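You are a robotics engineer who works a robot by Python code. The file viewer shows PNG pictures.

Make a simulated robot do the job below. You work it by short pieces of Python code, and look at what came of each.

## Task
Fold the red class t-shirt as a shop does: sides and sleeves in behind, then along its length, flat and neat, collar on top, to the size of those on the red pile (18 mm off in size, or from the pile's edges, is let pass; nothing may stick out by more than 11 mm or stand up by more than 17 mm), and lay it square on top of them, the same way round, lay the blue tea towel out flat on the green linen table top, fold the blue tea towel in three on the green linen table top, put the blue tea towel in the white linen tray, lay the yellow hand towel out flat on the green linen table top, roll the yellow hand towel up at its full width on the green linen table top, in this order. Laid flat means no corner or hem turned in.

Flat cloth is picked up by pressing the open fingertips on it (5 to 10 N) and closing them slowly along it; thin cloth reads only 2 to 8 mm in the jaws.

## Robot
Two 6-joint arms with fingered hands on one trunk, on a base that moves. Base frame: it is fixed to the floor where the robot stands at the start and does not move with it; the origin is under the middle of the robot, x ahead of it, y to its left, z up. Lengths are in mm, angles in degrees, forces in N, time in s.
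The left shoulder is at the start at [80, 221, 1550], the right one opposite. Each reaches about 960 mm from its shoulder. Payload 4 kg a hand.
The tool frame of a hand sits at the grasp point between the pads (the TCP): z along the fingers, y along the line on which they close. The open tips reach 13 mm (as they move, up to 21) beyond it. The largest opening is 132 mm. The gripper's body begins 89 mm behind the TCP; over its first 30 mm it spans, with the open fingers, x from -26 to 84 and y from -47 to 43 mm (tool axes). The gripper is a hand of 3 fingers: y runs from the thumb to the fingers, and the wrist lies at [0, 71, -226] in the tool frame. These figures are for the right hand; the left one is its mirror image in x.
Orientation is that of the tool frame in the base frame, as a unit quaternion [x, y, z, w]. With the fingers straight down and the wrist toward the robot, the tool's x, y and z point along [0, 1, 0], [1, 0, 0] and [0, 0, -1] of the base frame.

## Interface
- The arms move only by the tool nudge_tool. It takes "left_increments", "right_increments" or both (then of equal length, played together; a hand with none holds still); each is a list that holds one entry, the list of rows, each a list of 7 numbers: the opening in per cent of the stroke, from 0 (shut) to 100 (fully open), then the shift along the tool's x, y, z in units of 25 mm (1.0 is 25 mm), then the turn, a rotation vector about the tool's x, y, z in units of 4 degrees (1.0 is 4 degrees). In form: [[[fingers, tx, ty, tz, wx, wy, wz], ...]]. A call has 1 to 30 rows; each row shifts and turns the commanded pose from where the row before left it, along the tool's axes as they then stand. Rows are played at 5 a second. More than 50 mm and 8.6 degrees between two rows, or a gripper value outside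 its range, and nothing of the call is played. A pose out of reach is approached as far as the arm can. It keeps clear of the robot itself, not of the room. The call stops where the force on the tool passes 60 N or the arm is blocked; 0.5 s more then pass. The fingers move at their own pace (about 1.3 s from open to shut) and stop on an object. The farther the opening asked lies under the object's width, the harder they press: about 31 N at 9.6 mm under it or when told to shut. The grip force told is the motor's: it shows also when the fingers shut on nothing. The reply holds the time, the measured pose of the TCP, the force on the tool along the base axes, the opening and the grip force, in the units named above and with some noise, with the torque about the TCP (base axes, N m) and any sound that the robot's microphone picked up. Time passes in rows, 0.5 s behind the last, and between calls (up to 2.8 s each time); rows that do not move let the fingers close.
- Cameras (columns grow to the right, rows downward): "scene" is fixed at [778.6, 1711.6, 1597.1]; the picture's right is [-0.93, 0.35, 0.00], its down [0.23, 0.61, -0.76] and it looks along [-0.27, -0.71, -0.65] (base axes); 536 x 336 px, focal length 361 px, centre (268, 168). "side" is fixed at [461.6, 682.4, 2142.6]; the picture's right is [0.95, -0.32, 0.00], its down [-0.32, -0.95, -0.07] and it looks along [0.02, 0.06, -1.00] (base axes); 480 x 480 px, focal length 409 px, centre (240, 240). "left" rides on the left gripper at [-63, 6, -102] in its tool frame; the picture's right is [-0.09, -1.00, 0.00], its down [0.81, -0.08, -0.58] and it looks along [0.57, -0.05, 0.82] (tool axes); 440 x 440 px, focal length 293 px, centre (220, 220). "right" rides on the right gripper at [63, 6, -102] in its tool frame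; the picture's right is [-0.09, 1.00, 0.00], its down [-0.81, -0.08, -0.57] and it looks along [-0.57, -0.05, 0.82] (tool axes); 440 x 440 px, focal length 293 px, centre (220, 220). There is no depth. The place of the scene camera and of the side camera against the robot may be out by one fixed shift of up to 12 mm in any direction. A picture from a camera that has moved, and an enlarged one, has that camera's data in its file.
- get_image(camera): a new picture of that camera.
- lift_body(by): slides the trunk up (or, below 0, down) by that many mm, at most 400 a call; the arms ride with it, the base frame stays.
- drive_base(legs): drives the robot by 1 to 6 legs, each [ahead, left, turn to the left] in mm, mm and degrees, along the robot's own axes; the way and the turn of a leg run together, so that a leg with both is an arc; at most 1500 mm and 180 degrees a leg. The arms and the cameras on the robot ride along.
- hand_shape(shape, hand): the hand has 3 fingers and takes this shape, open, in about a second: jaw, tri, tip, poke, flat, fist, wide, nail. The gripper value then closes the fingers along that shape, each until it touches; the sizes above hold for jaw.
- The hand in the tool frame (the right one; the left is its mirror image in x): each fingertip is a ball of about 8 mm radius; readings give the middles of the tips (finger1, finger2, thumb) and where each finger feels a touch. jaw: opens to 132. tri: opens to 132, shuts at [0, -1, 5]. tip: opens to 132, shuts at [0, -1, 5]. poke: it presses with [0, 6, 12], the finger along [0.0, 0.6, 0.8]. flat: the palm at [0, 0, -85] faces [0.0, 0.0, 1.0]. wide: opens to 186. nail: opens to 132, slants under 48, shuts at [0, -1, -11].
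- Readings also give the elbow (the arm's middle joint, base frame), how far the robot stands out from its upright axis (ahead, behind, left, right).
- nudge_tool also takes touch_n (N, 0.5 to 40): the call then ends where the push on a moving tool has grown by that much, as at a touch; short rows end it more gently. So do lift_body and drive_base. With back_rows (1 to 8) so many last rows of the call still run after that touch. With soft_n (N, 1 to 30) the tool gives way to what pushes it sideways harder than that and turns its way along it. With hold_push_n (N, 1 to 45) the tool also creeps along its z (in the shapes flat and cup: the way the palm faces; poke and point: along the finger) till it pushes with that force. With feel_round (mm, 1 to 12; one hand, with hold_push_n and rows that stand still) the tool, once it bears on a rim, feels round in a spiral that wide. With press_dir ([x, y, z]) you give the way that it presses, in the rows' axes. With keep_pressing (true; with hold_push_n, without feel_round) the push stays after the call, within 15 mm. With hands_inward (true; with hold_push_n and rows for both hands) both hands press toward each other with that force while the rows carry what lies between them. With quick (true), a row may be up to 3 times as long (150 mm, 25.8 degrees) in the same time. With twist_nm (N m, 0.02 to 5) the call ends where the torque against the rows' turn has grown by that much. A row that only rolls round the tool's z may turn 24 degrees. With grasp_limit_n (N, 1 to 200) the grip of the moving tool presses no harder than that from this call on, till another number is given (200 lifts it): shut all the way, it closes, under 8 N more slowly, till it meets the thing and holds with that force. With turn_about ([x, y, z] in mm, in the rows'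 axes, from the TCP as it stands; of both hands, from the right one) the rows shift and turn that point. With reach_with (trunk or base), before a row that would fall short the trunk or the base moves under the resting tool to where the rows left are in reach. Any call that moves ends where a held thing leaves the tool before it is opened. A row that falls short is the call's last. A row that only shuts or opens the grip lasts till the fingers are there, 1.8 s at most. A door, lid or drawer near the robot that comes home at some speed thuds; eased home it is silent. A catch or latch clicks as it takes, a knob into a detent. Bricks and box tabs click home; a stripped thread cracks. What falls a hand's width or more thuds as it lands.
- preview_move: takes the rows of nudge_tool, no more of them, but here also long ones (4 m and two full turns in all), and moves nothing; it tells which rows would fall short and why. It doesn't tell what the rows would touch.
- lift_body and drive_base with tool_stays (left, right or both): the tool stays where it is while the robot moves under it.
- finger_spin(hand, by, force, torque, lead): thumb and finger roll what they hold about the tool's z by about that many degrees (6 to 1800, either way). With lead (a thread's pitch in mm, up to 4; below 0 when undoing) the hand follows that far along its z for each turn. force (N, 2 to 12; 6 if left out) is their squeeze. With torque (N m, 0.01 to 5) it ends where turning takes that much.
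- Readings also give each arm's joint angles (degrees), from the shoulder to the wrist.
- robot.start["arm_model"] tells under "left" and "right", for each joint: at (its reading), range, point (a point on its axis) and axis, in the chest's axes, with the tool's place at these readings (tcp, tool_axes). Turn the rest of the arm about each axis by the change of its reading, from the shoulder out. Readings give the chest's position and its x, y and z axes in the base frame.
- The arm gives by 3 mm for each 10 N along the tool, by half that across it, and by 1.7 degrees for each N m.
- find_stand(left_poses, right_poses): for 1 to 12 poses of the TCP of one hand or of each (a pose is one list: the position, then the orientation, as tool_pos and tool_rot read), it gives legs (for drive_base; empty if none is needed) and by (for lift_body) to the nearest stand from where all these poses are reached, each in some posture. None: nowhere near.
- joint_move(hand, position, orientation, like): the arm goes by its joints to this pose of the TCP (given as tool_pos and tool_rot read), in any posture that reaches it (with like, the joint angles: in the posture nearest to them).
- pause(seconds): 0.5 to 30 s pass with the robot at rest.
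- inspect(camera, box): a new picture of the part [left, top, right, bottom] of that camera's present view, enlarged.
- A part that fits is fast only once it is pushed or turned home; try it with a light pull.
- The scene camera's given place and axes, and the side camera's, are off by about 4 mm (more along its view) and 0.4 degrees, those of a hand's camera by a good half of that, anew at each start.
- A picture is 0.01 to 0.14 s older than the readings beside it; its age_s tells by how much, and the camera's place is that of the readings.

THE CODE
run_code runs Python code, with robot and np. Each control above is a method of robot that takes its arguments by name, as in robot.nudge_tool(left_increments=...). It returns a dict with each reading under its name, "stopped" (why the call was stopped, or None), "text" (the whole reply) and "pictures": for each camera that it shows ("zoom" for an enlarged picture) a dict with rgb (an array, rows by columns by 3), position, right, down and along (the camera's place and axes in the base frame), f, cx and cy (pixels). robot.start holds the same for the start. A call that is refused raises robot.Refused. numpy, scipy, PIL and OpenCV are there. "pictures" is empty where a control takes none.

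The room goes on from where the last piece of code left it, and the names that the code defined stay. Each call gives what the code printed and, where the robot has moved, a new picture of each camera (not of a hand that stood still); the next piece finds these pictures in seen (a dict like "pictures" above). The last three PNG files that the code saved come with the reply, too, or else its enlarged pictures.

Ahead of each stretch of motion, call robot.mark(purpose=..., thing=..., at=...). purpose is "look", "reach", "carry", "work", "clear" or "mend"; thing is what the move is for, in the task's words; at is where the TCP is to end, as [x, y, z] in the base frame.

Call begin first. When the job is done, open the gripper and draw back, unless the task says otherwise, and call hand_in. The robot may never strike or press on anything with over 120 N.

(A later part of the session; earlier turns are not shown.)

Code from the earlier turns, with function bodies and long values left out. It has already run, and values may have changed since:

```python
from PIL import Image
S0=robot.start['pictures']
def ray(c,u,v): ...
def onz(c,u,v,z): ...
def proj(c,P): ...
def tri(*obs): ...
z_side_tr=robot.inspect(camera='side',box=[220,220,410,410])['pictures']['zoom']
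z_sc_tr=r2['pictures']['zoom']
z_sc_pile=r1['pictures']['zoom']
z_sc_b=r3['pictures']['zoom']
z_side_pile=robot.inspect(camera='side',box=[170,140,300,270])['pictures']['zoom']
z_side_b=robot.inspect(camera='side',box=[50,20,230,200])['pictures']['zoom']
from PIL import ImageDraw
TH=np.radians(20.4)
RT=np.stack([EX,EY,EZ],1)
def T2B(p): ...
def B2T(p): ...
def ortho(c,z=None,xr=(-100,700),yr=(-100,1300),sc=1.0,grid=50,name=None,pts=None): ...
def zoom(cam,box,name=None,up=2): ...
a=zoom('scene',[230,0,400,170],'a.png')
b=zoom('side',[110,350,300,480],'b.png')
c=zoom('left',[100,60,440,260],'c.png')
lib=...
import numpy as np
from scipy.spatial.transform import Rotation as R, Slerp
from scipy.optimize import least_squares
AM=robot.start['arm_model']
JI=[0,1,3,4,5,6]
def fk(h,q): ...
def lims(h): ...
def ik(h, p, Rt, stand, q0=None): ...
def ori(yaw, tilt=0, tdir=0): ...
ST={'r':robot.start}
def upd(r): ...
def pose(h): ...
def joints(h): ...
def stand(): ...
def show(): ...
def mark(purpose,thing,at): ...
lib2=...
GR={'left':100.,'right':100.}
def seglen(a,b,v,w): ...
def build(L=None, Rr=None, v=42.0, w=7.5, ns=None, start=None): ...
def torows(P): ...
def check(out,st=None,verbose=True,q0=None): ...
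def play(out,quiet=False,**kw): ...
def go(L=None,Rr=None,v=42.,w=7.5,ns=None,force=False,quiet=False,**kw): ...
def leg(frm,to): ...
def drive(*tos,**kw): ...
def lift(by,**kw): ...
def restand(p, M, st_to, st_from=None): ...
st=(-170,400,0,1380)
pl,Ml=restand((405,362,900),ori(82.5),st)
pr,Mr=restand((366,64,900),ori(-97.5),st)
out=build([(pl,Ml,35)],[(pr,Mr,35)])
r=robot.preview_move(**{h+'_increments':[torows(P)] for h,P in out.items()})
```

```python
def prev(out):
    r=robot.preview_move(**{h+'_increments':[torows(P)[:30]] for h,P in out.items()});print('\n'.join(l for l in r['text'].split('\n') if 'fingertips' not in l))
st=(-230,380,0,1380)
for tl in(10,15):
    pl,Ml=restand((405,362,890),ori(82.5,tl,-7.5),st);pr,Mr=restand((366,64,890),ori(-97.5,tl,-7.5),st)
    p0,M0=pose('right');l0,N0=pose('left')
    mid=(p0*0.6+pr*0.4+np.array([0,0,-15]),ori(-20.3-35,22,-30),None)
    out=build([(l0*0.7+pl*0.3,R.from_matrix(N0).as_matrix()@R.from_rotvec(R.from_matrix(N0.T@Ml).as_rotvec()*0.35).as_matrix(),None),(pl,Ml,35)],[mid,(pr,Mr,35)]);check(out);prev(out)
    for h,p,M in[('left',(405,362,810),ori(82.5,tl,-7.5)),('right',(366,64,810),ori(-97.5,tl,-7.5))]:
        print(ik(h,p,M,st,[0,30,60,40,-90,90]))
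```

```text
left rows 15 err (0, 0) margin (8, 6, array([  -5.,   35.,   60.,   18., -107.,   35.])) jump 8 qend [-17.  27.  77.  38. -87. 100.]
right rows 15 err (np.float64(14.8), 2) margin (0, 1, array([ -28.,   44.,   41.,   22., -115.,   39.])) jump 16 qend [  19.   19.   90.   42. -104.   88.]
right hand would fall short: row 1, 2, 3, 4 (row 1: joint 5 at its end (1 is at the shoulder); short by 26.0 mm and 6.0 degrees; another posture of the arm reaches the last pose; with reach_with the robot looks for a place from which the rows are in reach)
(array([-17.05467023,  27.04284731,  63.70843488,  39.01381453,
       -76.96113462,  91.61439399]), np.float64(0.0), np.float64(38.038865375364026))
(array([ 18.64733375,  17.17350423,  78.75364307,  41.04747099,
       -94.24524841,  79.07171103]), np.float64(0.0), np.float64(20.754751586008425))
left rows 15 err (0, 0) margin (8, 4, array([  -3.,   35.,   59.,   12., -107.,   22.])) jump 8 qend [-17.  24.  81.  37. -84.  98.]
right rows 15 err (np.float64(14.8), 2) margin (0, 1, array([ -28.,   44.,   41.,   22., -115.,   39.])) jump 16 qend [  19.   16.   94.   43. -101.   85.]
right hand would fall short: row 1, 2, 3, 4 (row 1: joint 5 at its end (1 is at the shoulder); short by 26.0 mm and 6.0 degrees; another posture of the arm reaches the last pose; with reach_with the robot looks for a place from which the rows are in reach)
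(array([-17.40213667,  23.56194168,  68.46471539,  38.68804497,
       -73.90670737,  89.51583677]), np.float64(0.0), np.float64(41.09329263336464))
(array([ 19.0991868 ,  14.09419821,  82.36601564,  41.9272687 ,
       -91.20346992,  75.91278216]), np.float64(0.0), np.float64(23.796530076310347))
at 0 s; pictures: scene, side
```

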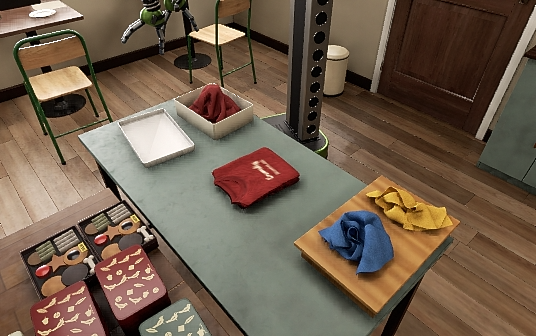

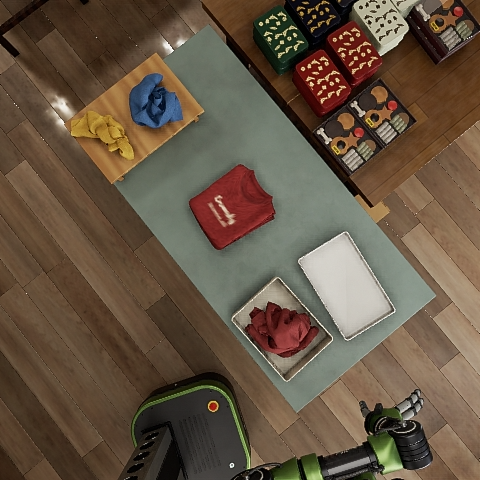

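```python
lib3=r'''
def fkT(h,q,st):
    Rc=R.from_euler('z',st[2],degrees=True).as_matrix();c=np.array([st[0],st[1],st[3]])+Rc@np.array([7.,-2,0])
    a,b,pts=fk(h,q);U,_,V=np.linalg.svd(b);return Rc@a+c,Rc@U@V,[Rc@x+c for x in pts]
def jbuild(L=None,Rr=None,v=42.,w=7.5,seed=None,bump=0):
    st=stand();D={}
    for h,t in(('left',L),('right',Rr)):
        if t is None: continue
        q0=joints(h);q1,e,mg=ik(h,t[0],t[1],st,(seed or {}).get(h,q0))
        if e>2: q1,e,mg=ik(h,t[0],t[1],st,[0,30,60,0,-60,60])
        if e>2: raise Exception(h+' unreachable %s'%e)
        D[h]=(q0,q1,pose(h),t)
    for n in range(2,90):
        out={};ok=True
        for h,(q0,q1,(p0,M0),t) in D.items():
            a0,A0,_=fkT(h,q0,st);P=[];g1=GR[h] if len(t)<3 or t[2] is None else t[2]
            for i in range(n+1):
                s=i/n;a,A,_=fkT(h,q0+(q1-q0)*s,st)
                P.append((a+(p0-a0)*(1-s)+np.array([0,0,bump*np.sin(np.pi*s)]),A@R.from_rotvec(R.from_matrix(A0.T@M0).as_rotvec()*(1-s)).as_matrix(),GR[h]+(g1-GR[h])*s))
            P[-1]=(np.array(t[0],float),t[1],g1);out[h]=P
            if max(seglen(x,y,v,w) for x,y in zip(P[:-1],P[1:]))>1: ok=False
        if ok: return out
def prev(out):
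    r=robot.preview_move(**{h+'_increments':[torows(P)[:30]] for h,P in out.items()})
    t='\n'.join(l for l in r['text'].split('\n') if 'fingertips' not in l);print(t);return 'fall short:' not in t
'''
open('lib3.py','w').write(lib3);exec(lib3)
st=(-230,380,0,1380)
MLt=ori(82.5,10,-7.5);MRt=ori(-97.5,10,-7.5)
pl,Ml=restand((405,362,890),MLt,st);pr,Mr=restand((366,64,890),MRt,st)
out=jbuild((pl,Ml,40),(pr,Mr,40));print([ [int(x[0][2]) for x in P] for P in out.values()])
if prev(out):
    mark('reach','white linen tray',(385,213,890))
    play(out)
    drive((-400,385,0),(-230,380,0))
```

```text
[[1018, 1022, 1025, 1029, 1032, 1034, 1037, 1039, 1041, 1043, 1045, 1048, 1051, 1055, 1059], [1016, 1014, 1013, 1013, 1014, 1016, 1018, 1020, 1024, 1028, 1033, 1039, 1045, 1052, 1059]]
every row is in reach
t 4.2 stand [-519.2    5.5  -20.3 1550.4] stopped None
  left [  69.9 -232.7 1062.7] y [0.47 0.88 0.  ] z [ 0.15 -0.08 -0.99] w 53.6 g 0.0 F [-0.3  0.5 -0.5] q [-17.  27.  78.  38. -88. 100.]
  right [ -71.6 -498.9 1061.1] y [-0.47 -0.88 -0.  ] z [ 0.16 -0.08 -0.98] w 52.8 g 0.0 F [-0.  -0.3 -0.3] q [  19.   18.   92.   43. -104.   88.]
t 8.6 stand [-2.3430e+02  3.6900e+02 -1.0000e-01  1.5499e+03] stopped None
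  left [ 405.2  357.8 1062.5] y [0.13 0.99 0.  ] z [ 0.17 -0.02 -0.99] w 53.6 g 0.0 F [ 0.3  0.1 -0.2] q [-17.  27.  78.  38. -88. 100.]
  right [ 365.5   59.4 1062.2] y [-0.12 -0.99 -0.  ] z [ 0.17 -0.02 -0.98] w 52.8 g 0.0 F [-1.1  0.6 -0.6] q [  19.   18.   92.   43. -104.   88.]
at 9 s; pictures: scene, right, left, side
```

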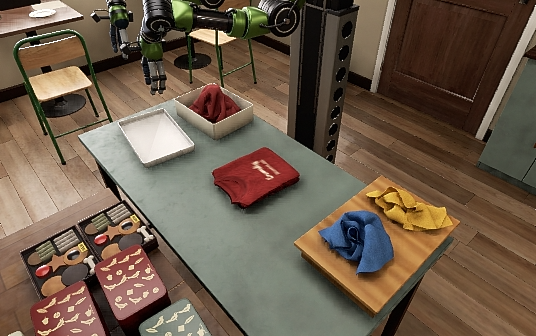

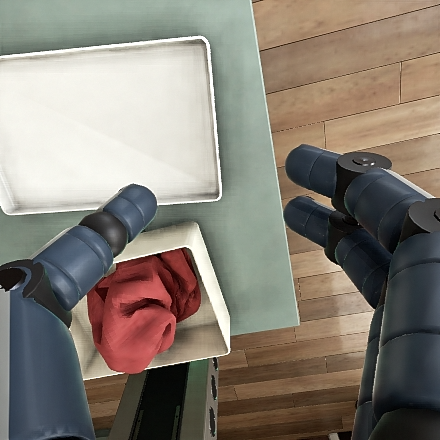

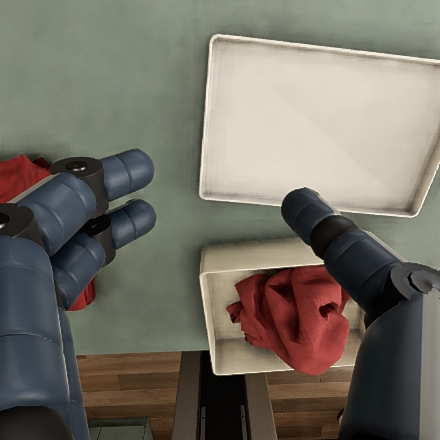

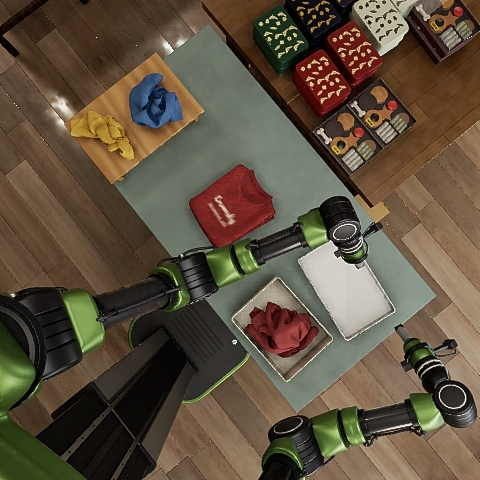

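```python
def big(c,name,up=2):
    im=Image.fromarray(c['rgb']);im.resize((im.width*up,im.height*up),Image.LANCZOS).save(name)
cl=seen['left'];cr=seen['right'];big(cl,'a.png');big(cr,'b.png')
H1=dict(l=cl,r=cr)
ortho(cl,z=816,xr=(0,600),yr=(-50,550),sc=1.5,name='c.png')
```

```text
at 9 s; pictures: a.png, b.png, c.png
```

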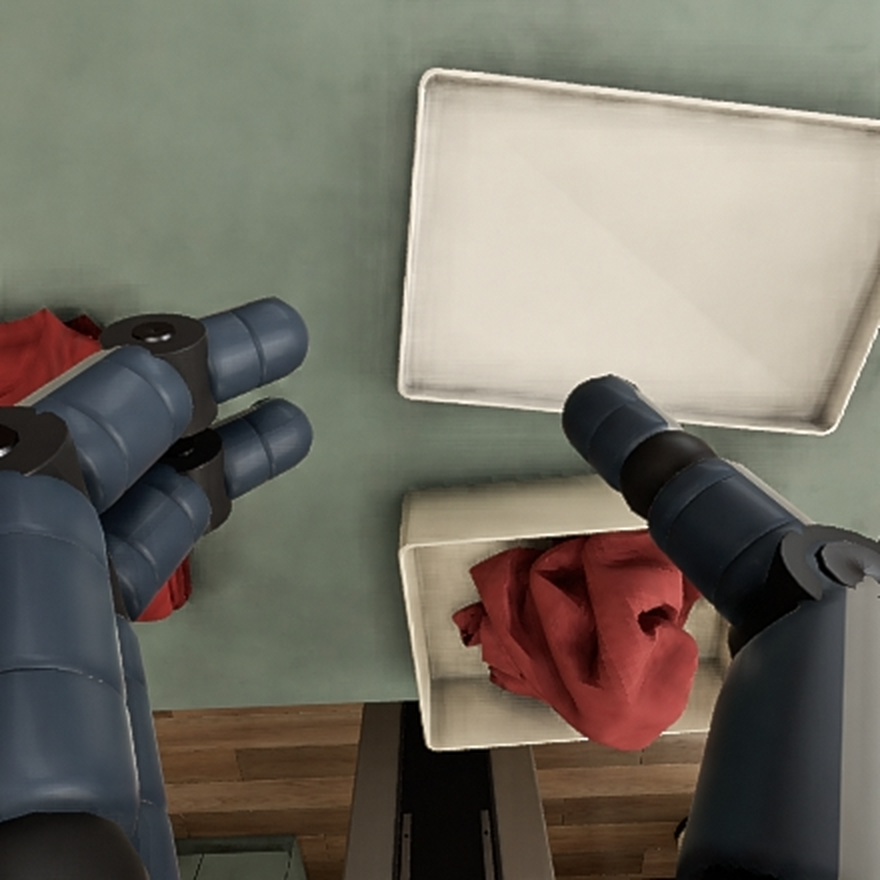

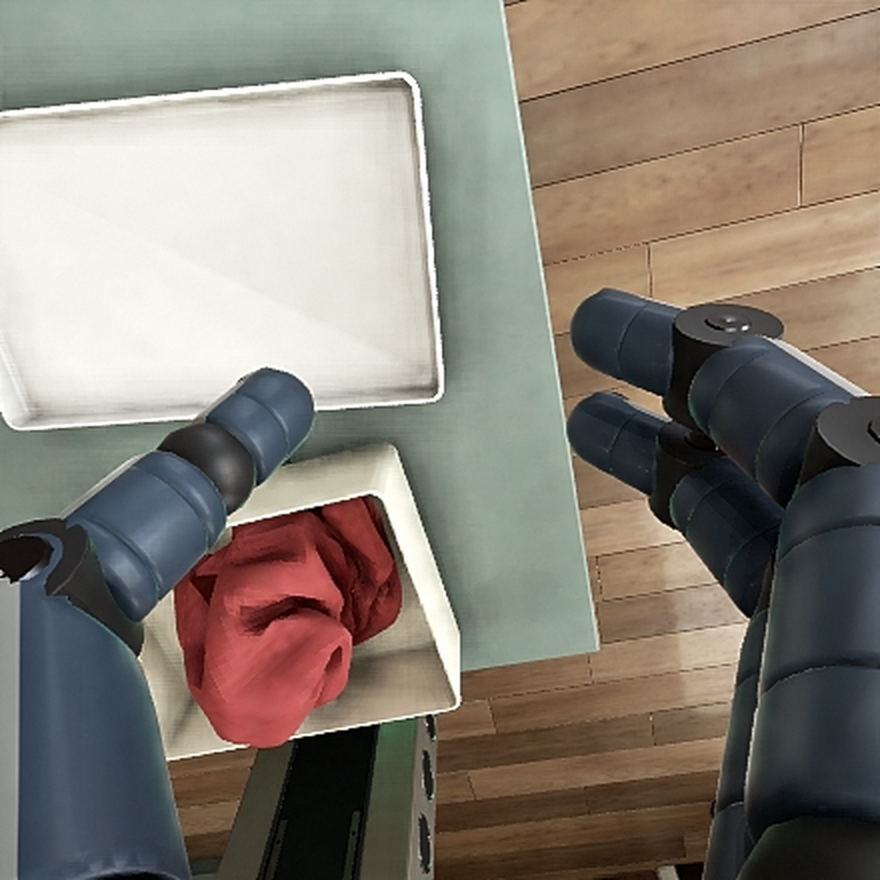

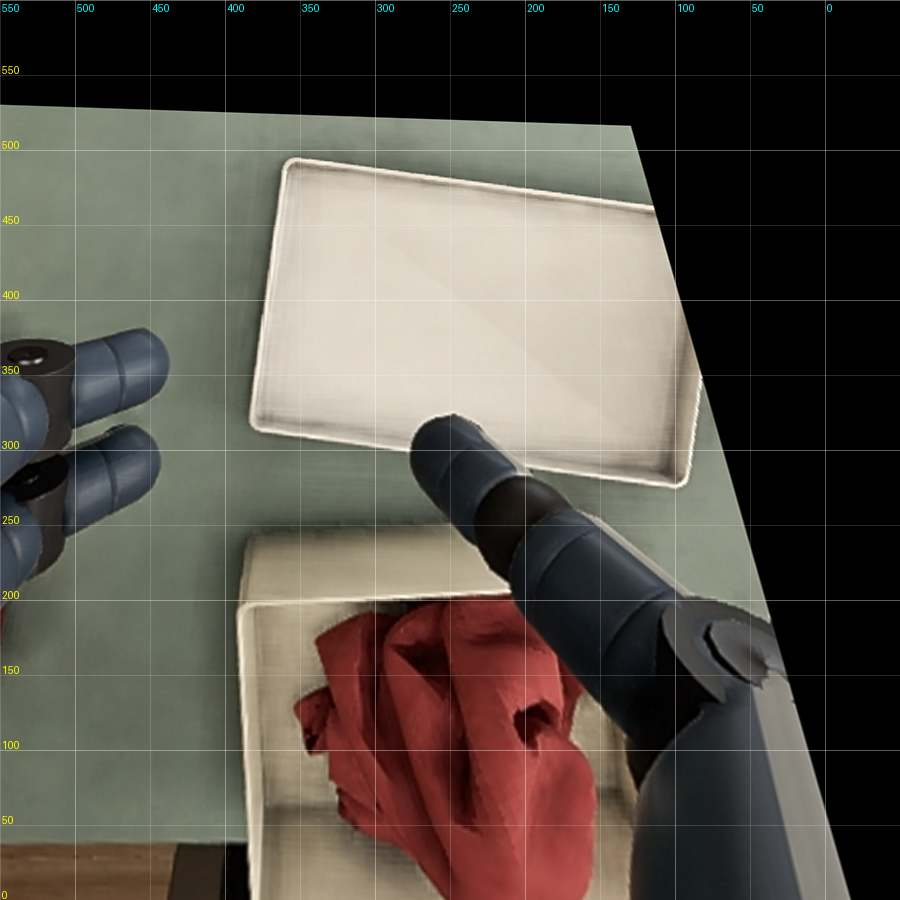

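```python
def tipsB(h):
    r=ST['r'];M=R.from_quat(r[h+'_tool_rot']).as_matrix();return np.array(r[h+'_tool_pos'])+np.array(r[h+'_fingertips'])@M.T
def overlay(z,P,name,up=2,rad=8):
    im=Image.fromarray(z['rgb']);im=im.resize((im.width*up,im.height*up),Image.LANCZOS);d=ImageDraw.Draw(im)
    for p in P:
        u,v=proj(z,p)*up;rr=rad*z['f']*up/((p-z['position'])@z['along']);d.ellipse([u-rr,v-rr,u+rr,v+rr],outline=(255,0,255));print(np.round([u,v],1),end=' ')
    print();im.save(name)
zs1=zoom('scene',[95,30,205,100]);overlay(zs1,np.r_[tipsB('left'),tipsB('right')],'a.png')
zs2=zoom('side',[330,235,440,345]);overlay(zs2,np.r_[tipsB('left'),tipsB('right')],'b.png')
TP1=np.r_[tipsB('left'),tipsB('right')]
print(ST['r']['left_fingertips'])
```

```text
[607.7 636.4] [678.7 625.8] [565.8 539. ] [254.4 237.5] [319.6 230.7] [346.  293.3] 
[ 90.4 -54.7] [ 25.7 -11.3] [180.8 165.2] [754.8 995.9] [ 683.  1035.8] [591.7 818.3] 
[[-11.7, 35.1, 4.8], [11.6, 34.0, 4.7], [0.6, -35.9, 3.6]]
at 9 s; pictures: a.png, b.png
```

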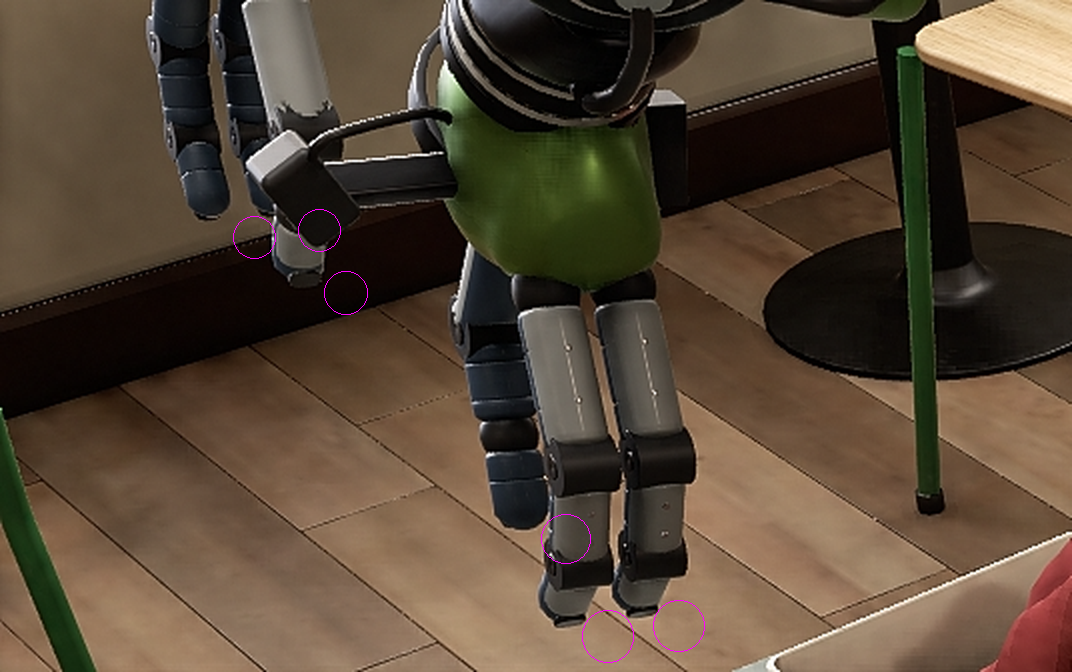

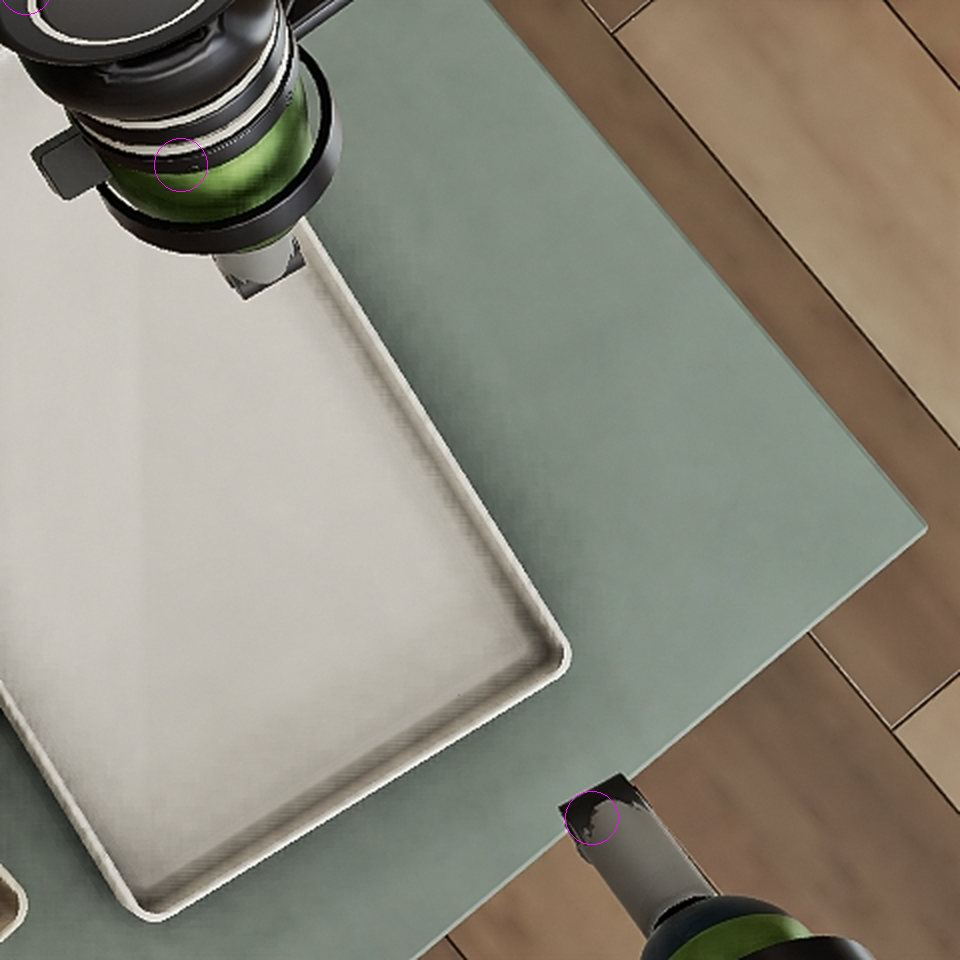

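```python
CAL={k:np.zeros(6) for k in('scene','side','left','right')}
def fix(c,name,x=None):
    x=CAL[name] if x is None else x
    B=np.stack([c['right'],c['down'],c['along']],1).astype(float);U,_,V=np.linalg.svd(B);B=U@V
    B2=B@R.from_rotvec(np.radians(x[3:])).as_matrix()
    return {**c,'position':np.array(c['position'])+B@x[:3],'right':B2[:,0],'down':B2[:,1],'along':B2[:,2]}
sd,sc_=z_side_tr,z_sc_tr
OBS={
'tfl':[('side',sd,319,30),('scene',sc_,216,268),('left',cl,214,36.5)],
'tnl':[('side',sd,198,102),('scene',sc_,343,218),('left',cl,201,196.5),('right',cr,7.5,214)],
'tnr':[('side',sd,321,303),('scene',sc_,263,126),('left',cl,415,216),('right',cr,219.5,199),('side',zs2,152/2,916/2)],
'tfr':[('side',sd,442,230),('scene',sc_,148,161),('right',cr,205,38),('side',zs2,567/2,660/2)],
'bfl':[('side',sd,145,146),('scene',sc_,394,167),('left',cl,201.5,274)],
'bfr':[('side',sd,285,299),('scene',sc_,292,101),('right',cr,189,247)],
'bnl':[('side',sd,30,250),('scene',sc_,493,116),('left',cl,215,373.5)],
'bnr':[('side',sd,168,406),('scene',sc_,390,61),('right',cr,228.5,352.5)],
'Tnr':[('side',S0['side'],297.3,412),('right',cr,298,324.5)],
'Tfr':[('side',zs2,927/2,527/2),('scene',sc_,46,196),('left',c,43/2,439/2)],
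'p1':[('side',z_side_pile,379,209),('scene',z_sc_pile,129,192)],
'p2':[('side',z_side_pile,308,111),('scene',z_sc_pile,190,259)],
'd1':[('side',z_side_b,411,244),('scene',z_sc_b,104,158)],
'd2':[('side',z_side_b,284,87),('scene',z_sc_b,259,291)],
'd3':[('side',z_side_b,37,277),('scene',z_sc_b,423,118)],
'd4':[('side',z_side_b,165,436),('scene',z_sc_b,271,30)]}
KN=[('scene',zs1,565/2,598/2,TP1[0]),('scene',zs1,638/2,589/2,TP1[1]),('scene',zs1,519/2,502/2,TP1[2]),('scene',zs1,207/2,195/2,TP1[3]),('scene',zs1,298/2,262/2,TP1[5])]
SAME=[['tfl','tnl','tnr','tfr'],['bfl','bfr','bnl','bnr'],['Tnr','Tfr'],['d1','d2','d3','d4']]
ZK={}
def BA():
    names=list(OBS);X0=np.array([tri(*[(c_,u,v) for _,c_,u,v in OBS[n]])[0] for n in names]);cams=list(CAL)
    def f(x):
        C={k:x[6*i:6*i+6] for i,k in enumerate(cams)};X=dict(zip(names,x[24:].reshape(-1,3)));r=[]
        def e(k,c_,u,v,P,s):
            p,d=ray(fix(c_,k,C[k]),u,v);q=P-p;r.extend((q-d*(q@d))/s)
        for n in names:
            for k,c_,u,v in OBS[n]: e(k,c_,u,v,X[n],1.5)
        for k,c_,u,v,P in KN: e(k,c_,u,v,P,1.5)
        for g in SAME:
            z=np.array([X[n][2] for n in g]);r.extend((z-z.mean())/0.7)
        for n,z in ZK.items(): r.append((X[n][2]-z)/0.7)
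        for k in cams:
            r.extend(C[k][:3]/(8 if k in('scene','side') else 2.5));r.extend(C[k][3:]/(.4 if k in('scene','side') else .25))
        return np.array(r)
    s=least_squares(f,np.r_[np.zeros(24),X0.ravel()],loss='soft_l1')
    for i,k in enumerate(cams): CAL[k]=s.x[6*i:6*i+6];print(k,CAL[k].round(2))
    print('rms',np.sqrt(np.mean(s.fun**2)))
    PT={n:B2T(p) for n,p in zip(names,s.x[24:].reshape(-1,3))}
    for n in PT: print(n,PT[n].round(1))
    return PT
PT=BA()
```

```text
scene [ 4.51  1.42  7.82 -0.54  0.21  0.41]
side [-2.83 -2.88  0.57  0.11 -0.02 -0.14]
left [-0.22 -0.43 -1.07  0.05  0.02 -0.09]
right [-0.24 -0.16  0.72 -0.02 -0.1   0.09]
rms 0.38999493443828104
tfl [495.7 357.4 803.9]
tnl [313.  382.2 804.3]
tnr [273.4  86.  804.3]
tfr [455.3  60.4 804.3]
bfl [222.2 385.7 853.7]
bfr [237.  132.1 854.2]
bnl [ 30.1 375.4 854. ]
bnr [ 43.9 122.2 853.8]
Tnr [  2.4   3.3 779.8]
Tfr [599.1   6.2 779.8]
p1 [379.3 598.2 813.3]
p2 [387.2 705.7 812.5]
d1 [375.9 951.3 849.2]
d2 [ 376.6 1200.7  849.6]
d3 [  -3.6 1201.4  849.6]
d4 [ -1.2 950.7 849.4]
at 9 s; pictures: none, as the robot has not moved
```

```python
ZT=780.
mark('reach','white linen tray',(385,221,800))
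lift(-200)
gl=np.array([404.5,371,800.]);gr=np.array([364.2,72,800.])
go([(gl+[0,0,25],MLt,30),(gl,MLt,30)],[(gr+[0,0,25],MRt,30),(gr,MRt,30)],v=[30,13])
go([(None,None,12),(None,None,0)],[(None,None,12),(None,None,0)],grasp_limit_n=20)
print(ST['r']['text'])
```

```text
t 11.5 stand [-2.3440e+02  3.6890e+02 -1.0000e-01  1.3506e+03] stopped None
  left [403.6 358.1 863.4] y [0.13 0.99 0.  ] z [ 0.17 -0.02 -0.99] w 53.6 g 0.0 F [ 0.1 -0.7 -0.2] q [-17.  27.  78.  38. -88. 100.]
  right [364.9  58.3 863.7] y [-0.12 -0.99 -0.  ] z [ 0.17 -0.02 -0.98] w 52.8 g 0.0 F [-0.5 -0.4  0. ] q [  19.   18.   92.   43. -105.   88.]
t 13.6 stand [-2.3440e+02  3.6890e+02 -1.0000e-01  1.3501e+03] stopped None
  left [403.4 370.7 799. ] y [ 0.13  0.99 -0.  ] z [ 0.17 -0.02 -0.99] w 38.7 g 0.0 F [-1.  -0.1  4.7] q [-16.  26.  69.  39. -81.  93.]
  right [366.9  74.2 800.1] y [-0.13 -0.99 -0.  ] z [ 0.17 -0.02 -0.98] w 38.5 g 0.2 F [-0.  -0.9  0.6] q [ 17.  16.  84.  41. -96.  83.]
t 16.0 stand [-2.344e+02  3.689e+02 -1.000e-01  1.350e+03] stopped None
  left [404.9 370.2 798.7] y [0.13 0.99 0.  ] z [ 0.17 -0.02 -0.99] w 11.1 g 19.8 F [-0.9  2.2  1.8] q [-16.  26.  69.  38. -81.  93.]
  right [366.1  73.4 799. ] y [-0.13 -0.99  0.  ] z [ 0.18 -0.03 -0.98] w 0.0 g 19.9 F [-0.  -1.8 -0.7] q [ 17.  16.  84.  41. -96.  83.]
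time_s: 16.0
left_tool_pos: [737.9, 667.7, 798.7]
left_tool_rot: [-0.113, 0.99, 0.012, 0.085]
left_ft_force: [-1.6, 1.7, 1.8]
left_mean force: [-0.51, 0.5, 1.98]
left_wrist_torque: [0.02, 0.02, 0.0]
left_gripper_width: 11.1
left_grip_force: 19.8
left_shape: jaw
left_fingertips: [[-12.4, 9.4, 3.0], [11.5, 8.8, 2.6], [0.1, -6.1, 0.2]]
left_touch: [[-10.7, 2.4, 2.3], [12.7, 3.9, 2.7], [-0.3, -0.3, 0.1]]
left_joint angles: [-15.7, 26.1, 0.0, 68.9, 38.5, -81.0, 93.1]
left_elbow: [339.4, 698.9, 1029.4]
right_tool_pos: [805.0, 376.0, 799.0]
right_tool_rot: [0.99, 0.11, 0.089, -0.009]
right_ft_force: [0.6, -1.7, -0.7]
right_mean force: [0.34, -0.45, 0.06]
right_wrist_torque: [-0.07, 0.0, -0.02]
right_gripper_width: 0.0
right_grip_force: 19.9
right_shape: jaw
right_fingertips: [[11.7, 7.3, 5.7], [-12.1, 6.7, 5.3], [0.6, -7.2, 3.5]]
right_touch: [[12.3, 2.2, 5.8], [-11.9, 2.2, 4.9], [-0.1, -0.2, 3.2]]
right_joint angles: [17.0, 16.2, 0.0, 83.8, 41.2, -95.6, 83.0]
right_elbow: [439.3, 276.2, 1002.1]
left joints allow a turn about the tool's z of: [280.0, -70.0]
right joints allow a turn about the tool's z of: [80.0, -30.0]
trunk travel left (down, up): [-603.0, 237.0]
robot x, y, heading: [139.1, 443.7, 20.3]
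stands out: [703.0, 290.0, 308.0, 425.0]
chest position: [145.6, 445.9, 1350.0]
chest axes: [[0.9364, 0.3509, -0.0026], [-0.3509, 0.9364, 0.0008], [0.0028, 0.0002, 1.0]]
at 16 s; pictures: scene, right, left, side
```

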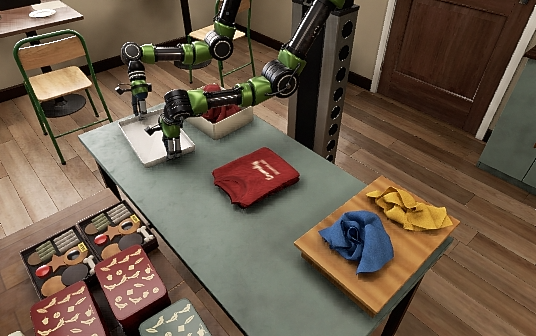

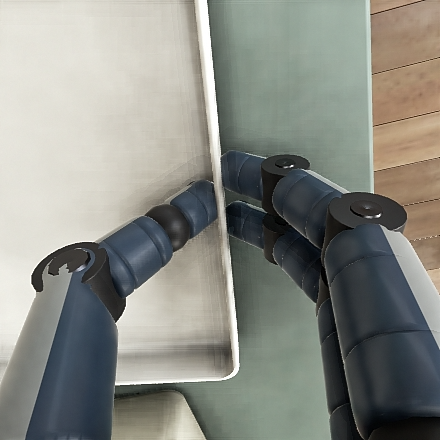

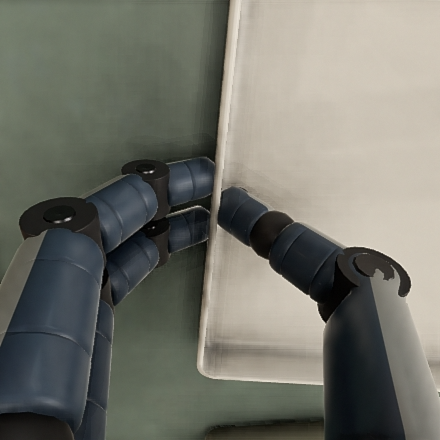

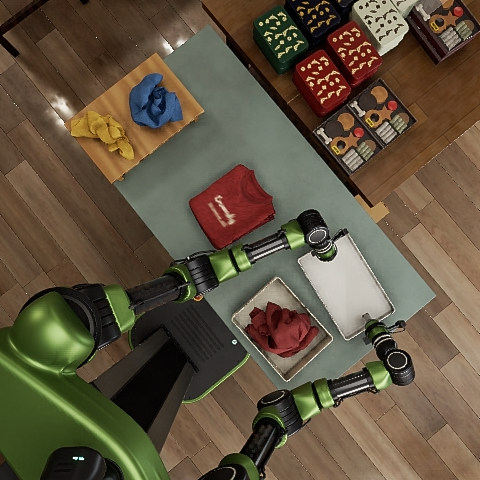

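```python
TRAY_HOME=(pose('left'),pose('right'))
mark('carry','white linen tray',(500,705,800))
pl,Ml=pose('left');pr,Mr=pose('right')
r=go([(pl+[0,0,14],)],[(pr+[0,0,14],)],v=7,touch_n=12)
print(r['text'][:600])
```

```text
t 17.4 stand [-2.3440e+02  3.6890e+02 -1.0000e-01  1.3502e+03] stopped None
  left [404.3 371.  811.8] y [0.13 0.99 0.  ] z [ 0.17 -0.02 -0.99] w 10.5 g 19.8 F [-0.7  1.2 -1.6] q [-16.  26.  71.  38. -83.  94.]
  right [364.2  72.6 813. ] y [-0.13 -0.99  0.  ] z [ 0.18 -0.03 -0.98] w 0.0 g 20.0 F [-0.3 -1.5 -0.9] q [ 17.  16.  86.  41. -97.  84.]
time_s: 17.4
left_tool_pos: [737.0, 668.2, 811.8]
left_tool_rot: [-0.113, 0.99, 0.012, 0.085]
left_ft_force: [-1.1, 0.9, -1.6]
left_wrist_torque: [0.04, 0.03, 0.0]
left_gripper_width: 10.5
left_grip_force: 19.8
left_shape: jaw
left_fingertips: [[-12.4, 9.4, 3.0], [11.5, 8.8, 2.6], [0.1, -6.1, 0.2]]
left_touch: [[-11.6, 2.5, 2.6], [12.3, 3.8, 2.5], [-0.1, 0.0, 0.5]]
left_joint angles: [-15.7, 26.1, 0.0, 71.3, 38.3, -82.8, 94.5]
left_elbow: [339.4, 698.9, 1029.4]
right_tool_pos: [803.5, 374.6, 813.0]
right_tool_rot: [0.99, 0.11, 0.089, -0.009]
right_ft_force: [0.2, -1.5, -0.9]
right_wrist_torque
at 17 s; pictures: scene, right, left, side
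```

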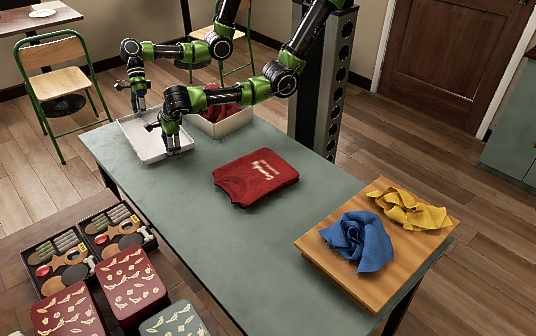

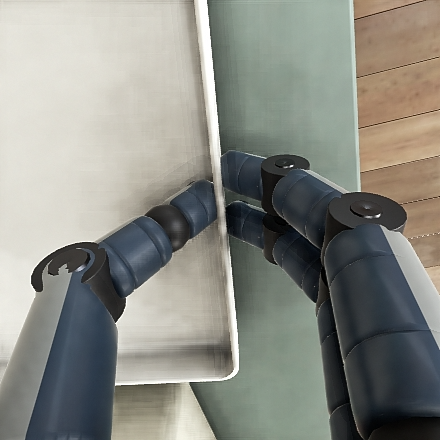

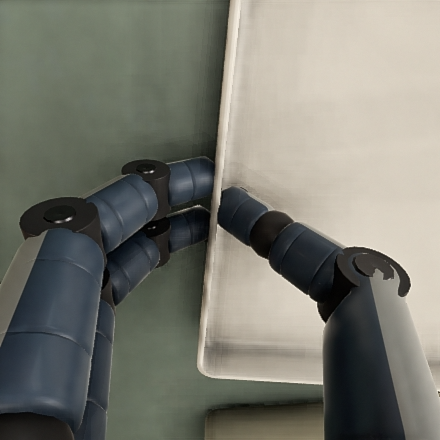

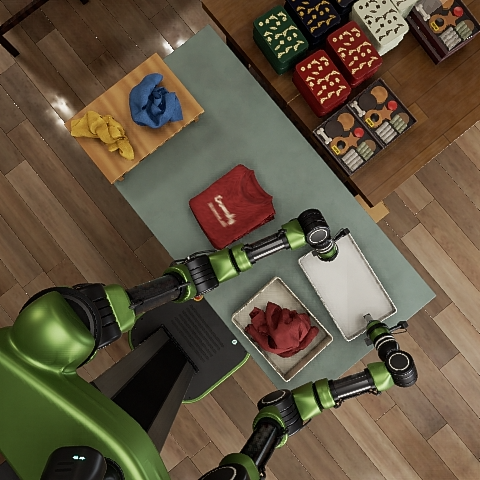

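```python
def rigid(c_to,dyaw,n=1,mid=None):
    pl,Ml=pose('left');pr,Mr=pose('right');c0=(pl+pr)/2;L=[];Q=[]
    cs=([] if mid is None else mid)+[(c_to,1.)]
    for c_,s in cs:
        A=R.from_euler('z',dyaw*s,degrees=True).as_matrix()
        L.append((np.array(c_)+A@(pl-c0),A@Ml));Q.append((np.array(c_)+A@(pr-c0),A@Mr))
    return L,Q
L,Q=rigid((438.6,368.9,856),7.7,mid=[((392,240,846),0.15)])
go(L,Q,v=25)
drive((-170,715,0))
```

```text
t 20.3 stand [-2.3440e+02  3.6890e+02 -1.0000e-01  1.3508e+03] stopped None
  left [439.  519.4 855.4] y [-0.01  1.    0.  ] z [ 0.17  0.   -0.99] w 10.2 g 20.3 F [ 0.2 -2.6 -1.4] q [ -0.  28.  76.  40. -93.  93.]
  right [440.9 217.5 856.7] y [ 0. -1. -0.] z [ 0.18  0.   -0.98] w 0.0 g 19.7 F [-0.7  2.2 -0.9] q [  0.  27.  77.  40. -93.  92.]
t 23.1 stand [-1.6990e+02  7.1270e+02  4.0000e-01  1.3504e+03] stopped None
  left [505.9 868.2 854.6] y [-0.01  1.    0.  ] z [ 0.17  0.   -0.99] w 10.2 g 20.6 F [-0.6 -2.9 -1.9] q [ -0.  28.  76.  40. -93.  93.]
  right [505.5 566.9 854.9] y [ 0. -1. -0.] z [ 0.18  0.   -0.98] w 0.0 g 20.1 F [-0.2  3.1 -0.9] q [  0.  27.  76.  40. -93.  92.]
at 23 s; pictures: scene, right, left, side
```

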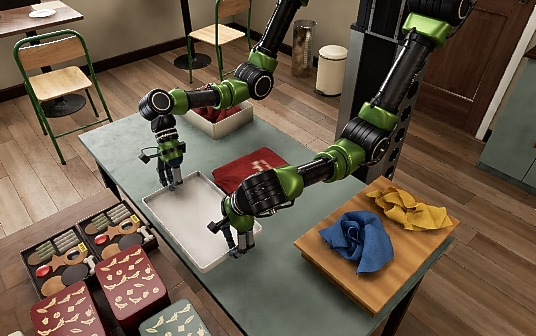

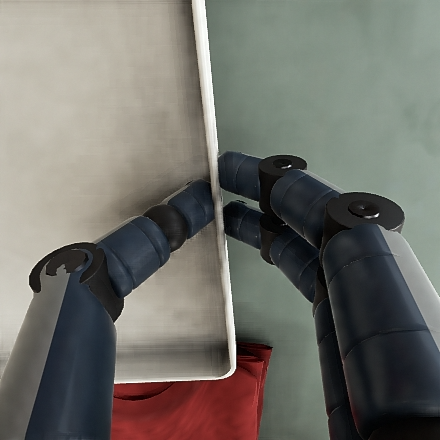

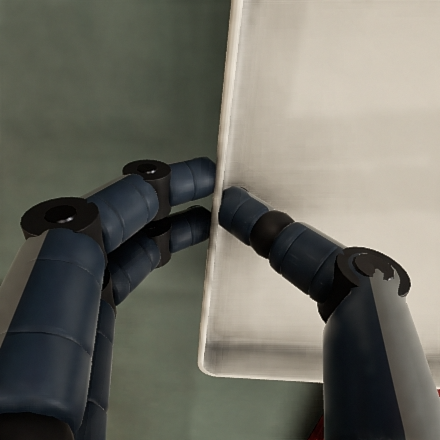

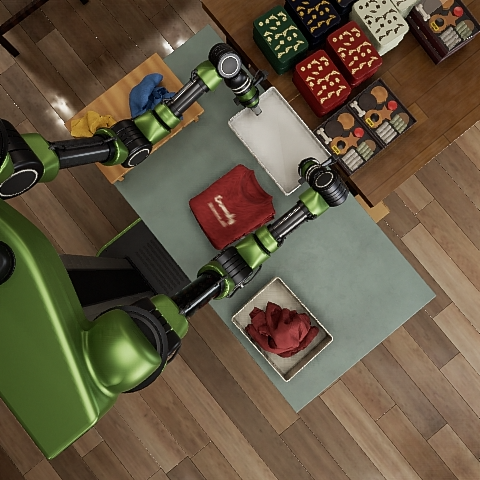

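```python
pl,Ml=pose('left');pr,Mr=pose('right')
go([((pl[0]-3,pl[1],810),),((pl[0]-3,pl[1],799),)],[((pr[0]-3,pr[1],810),),((pr[0]-3,pr[1],799.5),)],v=[22,6])
TRAY_PARK=(pose('left'),pose('right'))
mark('clear','white linen tray',(503,715,960))
go([(None,None,14),(None,None,27)],[(None,None,14),(None,None,27)],quiet=True)
st=(-500,218,3.2,stand()[3])
MLb=ori(93.2,10,3.2);MRb=ori(-86.8,10,3.2);bl=np.array([126.2,381.3,846]);br=np.array([140.5,126.3,846])
a_=restand(bl+[0,0,120],MLb,st);b_=restand(br+[0,0,120],MRb,st)
pl,Ml=pose('left');pr,Mr=pose('right')
go([(pl+[0,0,45],),a_],[(pr+[0,0,45],),b_],v=[25,42])
mark('reach','basket (to make room)',(133,254,846))
drive((-380,480,0),st[:3])
```

```text
t 25.1 stand [-1.7000e+02  7.1280e+02  4.0000e-01  1.3499e+03] stopped None
  left [501.7 867.2 800.4] y [-0.01  1.    0.  ] z [ 0.17  0.   -0.99] w 8.7 g 20.6 F [-0.2 -0.8 -1.7] q [ -0.  27.  68.  40. -86.  87.]
  right [502.5 565.1 800.7] y [ 0. -1. -0.] z [ 0.18  0.   -0.98] w 0.0 g 19.9 F [-0.2 -0.7 -1.6] q [  0.  26.  69.  40. -86.  86.]
t 28.7 stand [-1.7000e+02  7.1280e+02  4.0000e-01  1.3499e+03] stopped None
  left [461.4 847.4 966.6] y [-0.01  1.    0.  ] z [ 0.17  0.   -0.98] w 35.1 g 0.0 F [0.  0.1 0.4] q [  -2.   26.   98.   42. -106.  108.]
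  right [464.6 588.6 964.9] y [ 0. -1. -0.] z [ 0.18  0.   -0.98] w 34.8 g 0.0 F [-0.2  0.4  0.1] q [  -2.   26.   97.   42. -106.  107.]
t 32.6 stand [-499.6  225.4    3.3 1350.1] stopped None
  left [122.7 390.7 965.7] y [-0.06  1.   -0.  ] z [ 0.17  0.01 -0.98] w 35.1 g 0.0 F [-0.6  0.4  0.7] q [  -2.   26.   98.   42. -106.  108.]
  right [139.5 131.9 964.5] y [ 0.06 -1.    0.  ] z [ 0.18  0.01 -0.98] w 34.8 g 0.1 F [ 0.1 -0.  -0.1] q [  -2.   26.   97.   42. -106.  107.]
at 33 s; pictures: scene, right, left, side
```

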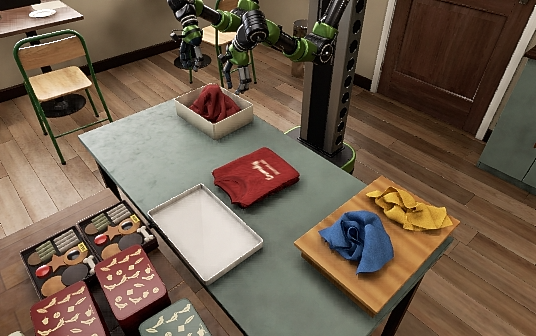

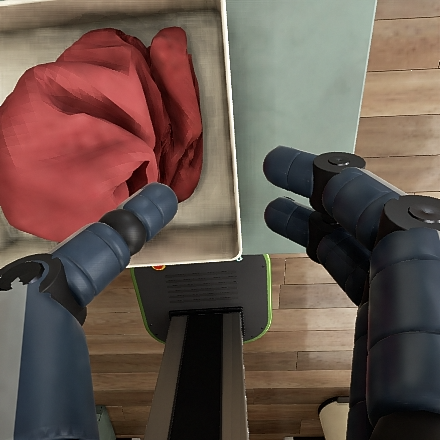

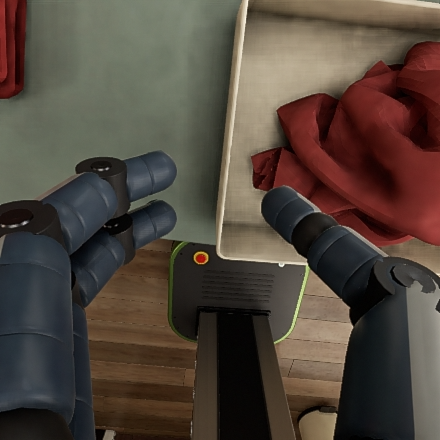

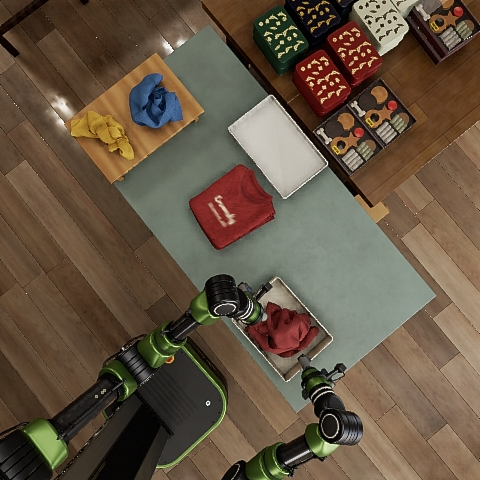

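```python
go([(bl+[0,0,30],MLb),(bl+[0,0,-2],MLb)],[(br+[0,0,30],MRb),(br+[0,0,-2],MRb)],v=[35,16],quiet=True)
go([(None,None,12),(None,None,0)],[(None,None,12),(None,None,0)],grasp_limit_n=25)
BASK_HOME=(pose('left'),pose('right'))
mark('carry','basket (to make room)',(503,1020,845))
pl,Ml=pose('left');pr,Mr=pose('right')
r=go([(pl+[0,0,12],)],[(pr+[0,0,12],)],v=6,touch_n=14)
```

```text
t 36.8 stand [-499.8  225.     3.3 1350.7] stopped None
  left [124.4 379.6 845.3] y [-0.06  1.    0.  ] z [ 0.17  0.01 -0.98] w 0.5 g 25.1 F [ 1.1  1.1 -0.4] q [ -3.  21.  84.  39. -92.  96.]
  right [137.6 125.1 844.5] y [ 0.06 -1.    0.  ] z [ 0.18  0.01 -0.98] w 0.1 g 24.7 F [ 0.6  0.1 -0.3] q [ -2.  21.  85.  40. -93.  95.]
t 37.8 stand [-499.8  225.     3.3 1350.8] stopped None
  left [123.7 378.9 858.4] y [-0.06  1.    0.  ] z [ 0.17  0.01 -0.98] w 0.5 g 25.2 F [-0.6  1.6 -0.9] q [ -3.  21.  86.  39. -94.  97.]
  right [137.2 126.2 855.7] y [ 0.06 -1.    0.  ] z [ 0.18  0.01 -0.98] w 0.1 g 24.5 F [ 0.5 -1.  -1.5] q [ -2.  21.  86.  40. -94.  96.]
at 38 s; pictures: scene, right, left, side
```

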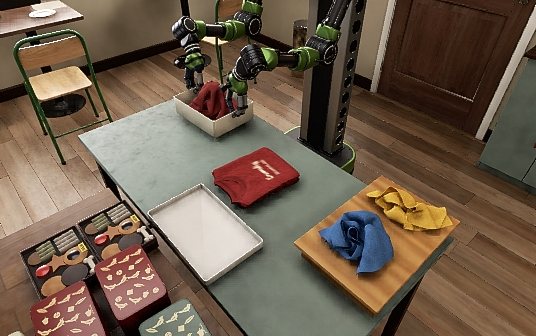

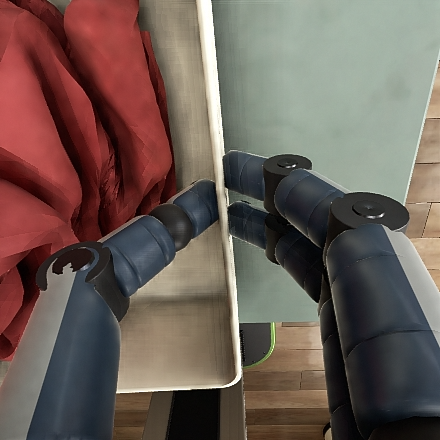

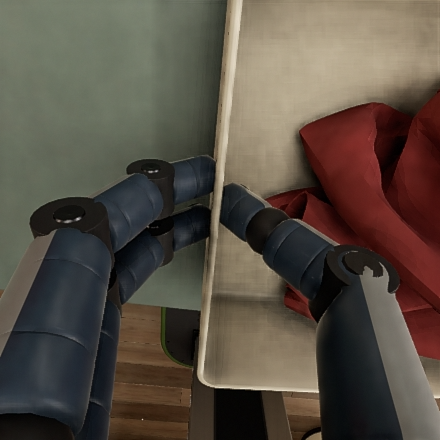

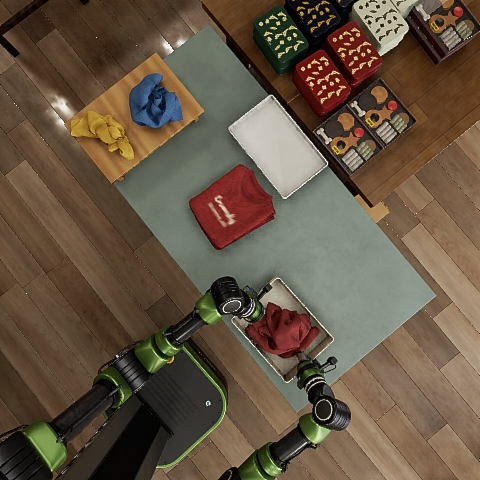

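```python
s=stand();A=R.from_euler('z',s[2],degrees=True).as_matrix()
cto=np.array([s[0],s[1],0])+A@np.array([672,225,0])+[0,0,925]
L,Q=rigid(cto,0,mid=[((137,275,910),0.15)])
go(L,Q,v=28)
drive((-170,590,0),(-170,790,0))
```

```text
t 40.5 stand [-499.8  225.     3.3 1350.5] stopped None
  left [152.7 617.  924. ] y [-0.06  1.   -0.  ] z [ 0.17  0.01 -0.98] w 0.1 g 24.9 F [ 0.3  2.3 -1.7] q [  20.   36.   74.   44. -110.   82.]
  right [168.4 362.7 924.7] y [ 0.05 -1.   -0.  ] z [ 0.17  0.01 -0.99] w 0.1 g 24.4 F [ 0.7 -2.1 -1.3] q [-24.  39.  68.  32. -82. 113.]
t 56.9 stand [-1.7020e+02  7.8530e+02 -4.0000e-01  1.3508e+03] stopped None
  left [ 505.8 1136.3  926.4] y [0. 1. 0.] z [ 0.17  0.   -0.98] w 0.1 g 24.8 F [ 0.7  3.8 -1.3] q [  20.   36.   74.   44. -110.   82.]
  right [504.3 881.8 924.5] y [-0.01 -1.   -0.  ] z [ 0.17  0.   -0.98] w 0.1 g 24.6 F [-0.2 -3.4 -1.8] q [-24.  39.  68.  33. -81. 113.]
at 57 s; pictures: scene, right, left, side
```

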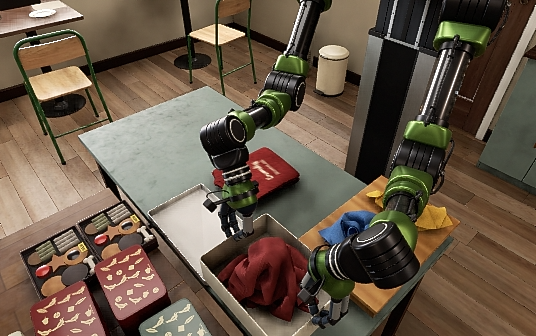

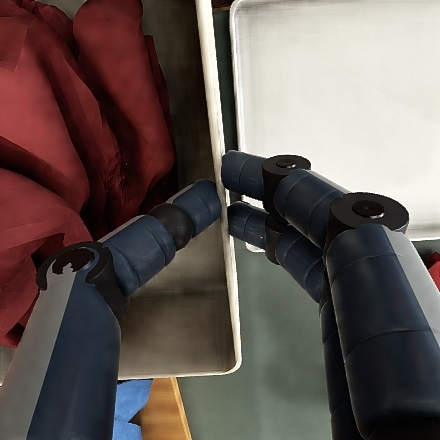

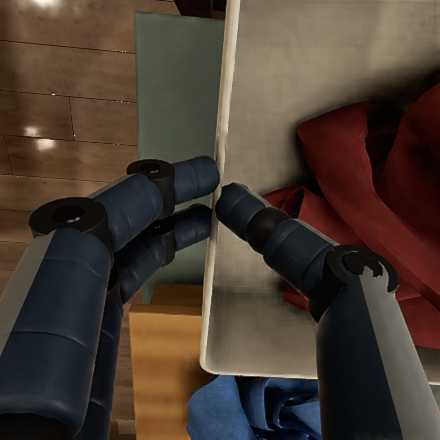

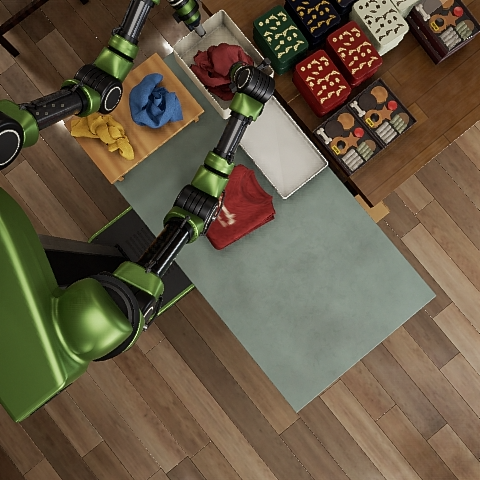

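```python
pl,Ml=pose('left');pr,Mr=pose('right');d=np.array([-7,12,0])
def z_(p,z): return np.array([p[0],p[1],z],float)
go([(z_(pl+d,880),),(z_(pl+d,853),),(z_(pl+d,843),)],[(z_(pr+d,880),),(z_(pr+d,853),),(z_(pr+d,842.5),)],v=[25,15,5])
BASK_PARK=(pose('left'),pose('right'))
mark('clear','basket (to make room)',(498,1020,900))
go([(None,None,14),(None,None,27)],[(None,None,14),(None,None,27)],quiet=True)
def pic(cam): return fix(robot.get_image(camera=cam)['pictures'][cam],cam)
def zoomc(cam,box,name=None,up=2): return fix(zoom(cam,box,name,up),cam)
def zat(cam,pT,half,name=None,up=2):
    c0=fix(S0[cam],cam) if cam in('scene','side') else pic(cam)
    P=T2B(pT);u,v=proj(c0,P);h=half*c0['f']/((P-c0['position'])@c0['along']);Hh,Ww=c0['rgb'].shape[:2]
    hx=h*Ww/Hh
    hx=min(hx,Ww/2);h=min(h,Hh/2);u=np.clip(u,hx,Ww-hx);v=np.clip(v,h,Hh-h)
    return zoomc(cam,[u-hx,v-h,u+hx,v+h],name,up)
def triT(*o):
    X,e=tri(*[(c_,u/2,v/2) for c_,u,v in o]);return B2T(X).round(1),e
za=zat('side',(498,1020,860),140,'a.png');zb=zat('scene',(498,1020,860),120,'b.png')
```

```text
t 58.6 stand [-1.7030e+02  7.8510e+02 -4.0000e-01  1.3501e+03] stopped None
  left [ 498.2 1148.7  852.6] y [0.   1.   0.01] z [ 0.19  0.   -0.98] w 0.6 g 25.1 F [-1.2  6.2 17. ] q [  22.   34.   64.   41. -102.   72.]
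  right [497.8 893.1 852. ] y [-0.01 -1.   -0.01] z [ 0.18  0.01 -0.98] w 0.1 g 25.3 F [-1.3 -7.1 15. ] q [-26.  38.  57.  34. -70. 107.]
at 61 s; pictures: scene, right, left, side, a.png, b.png
```

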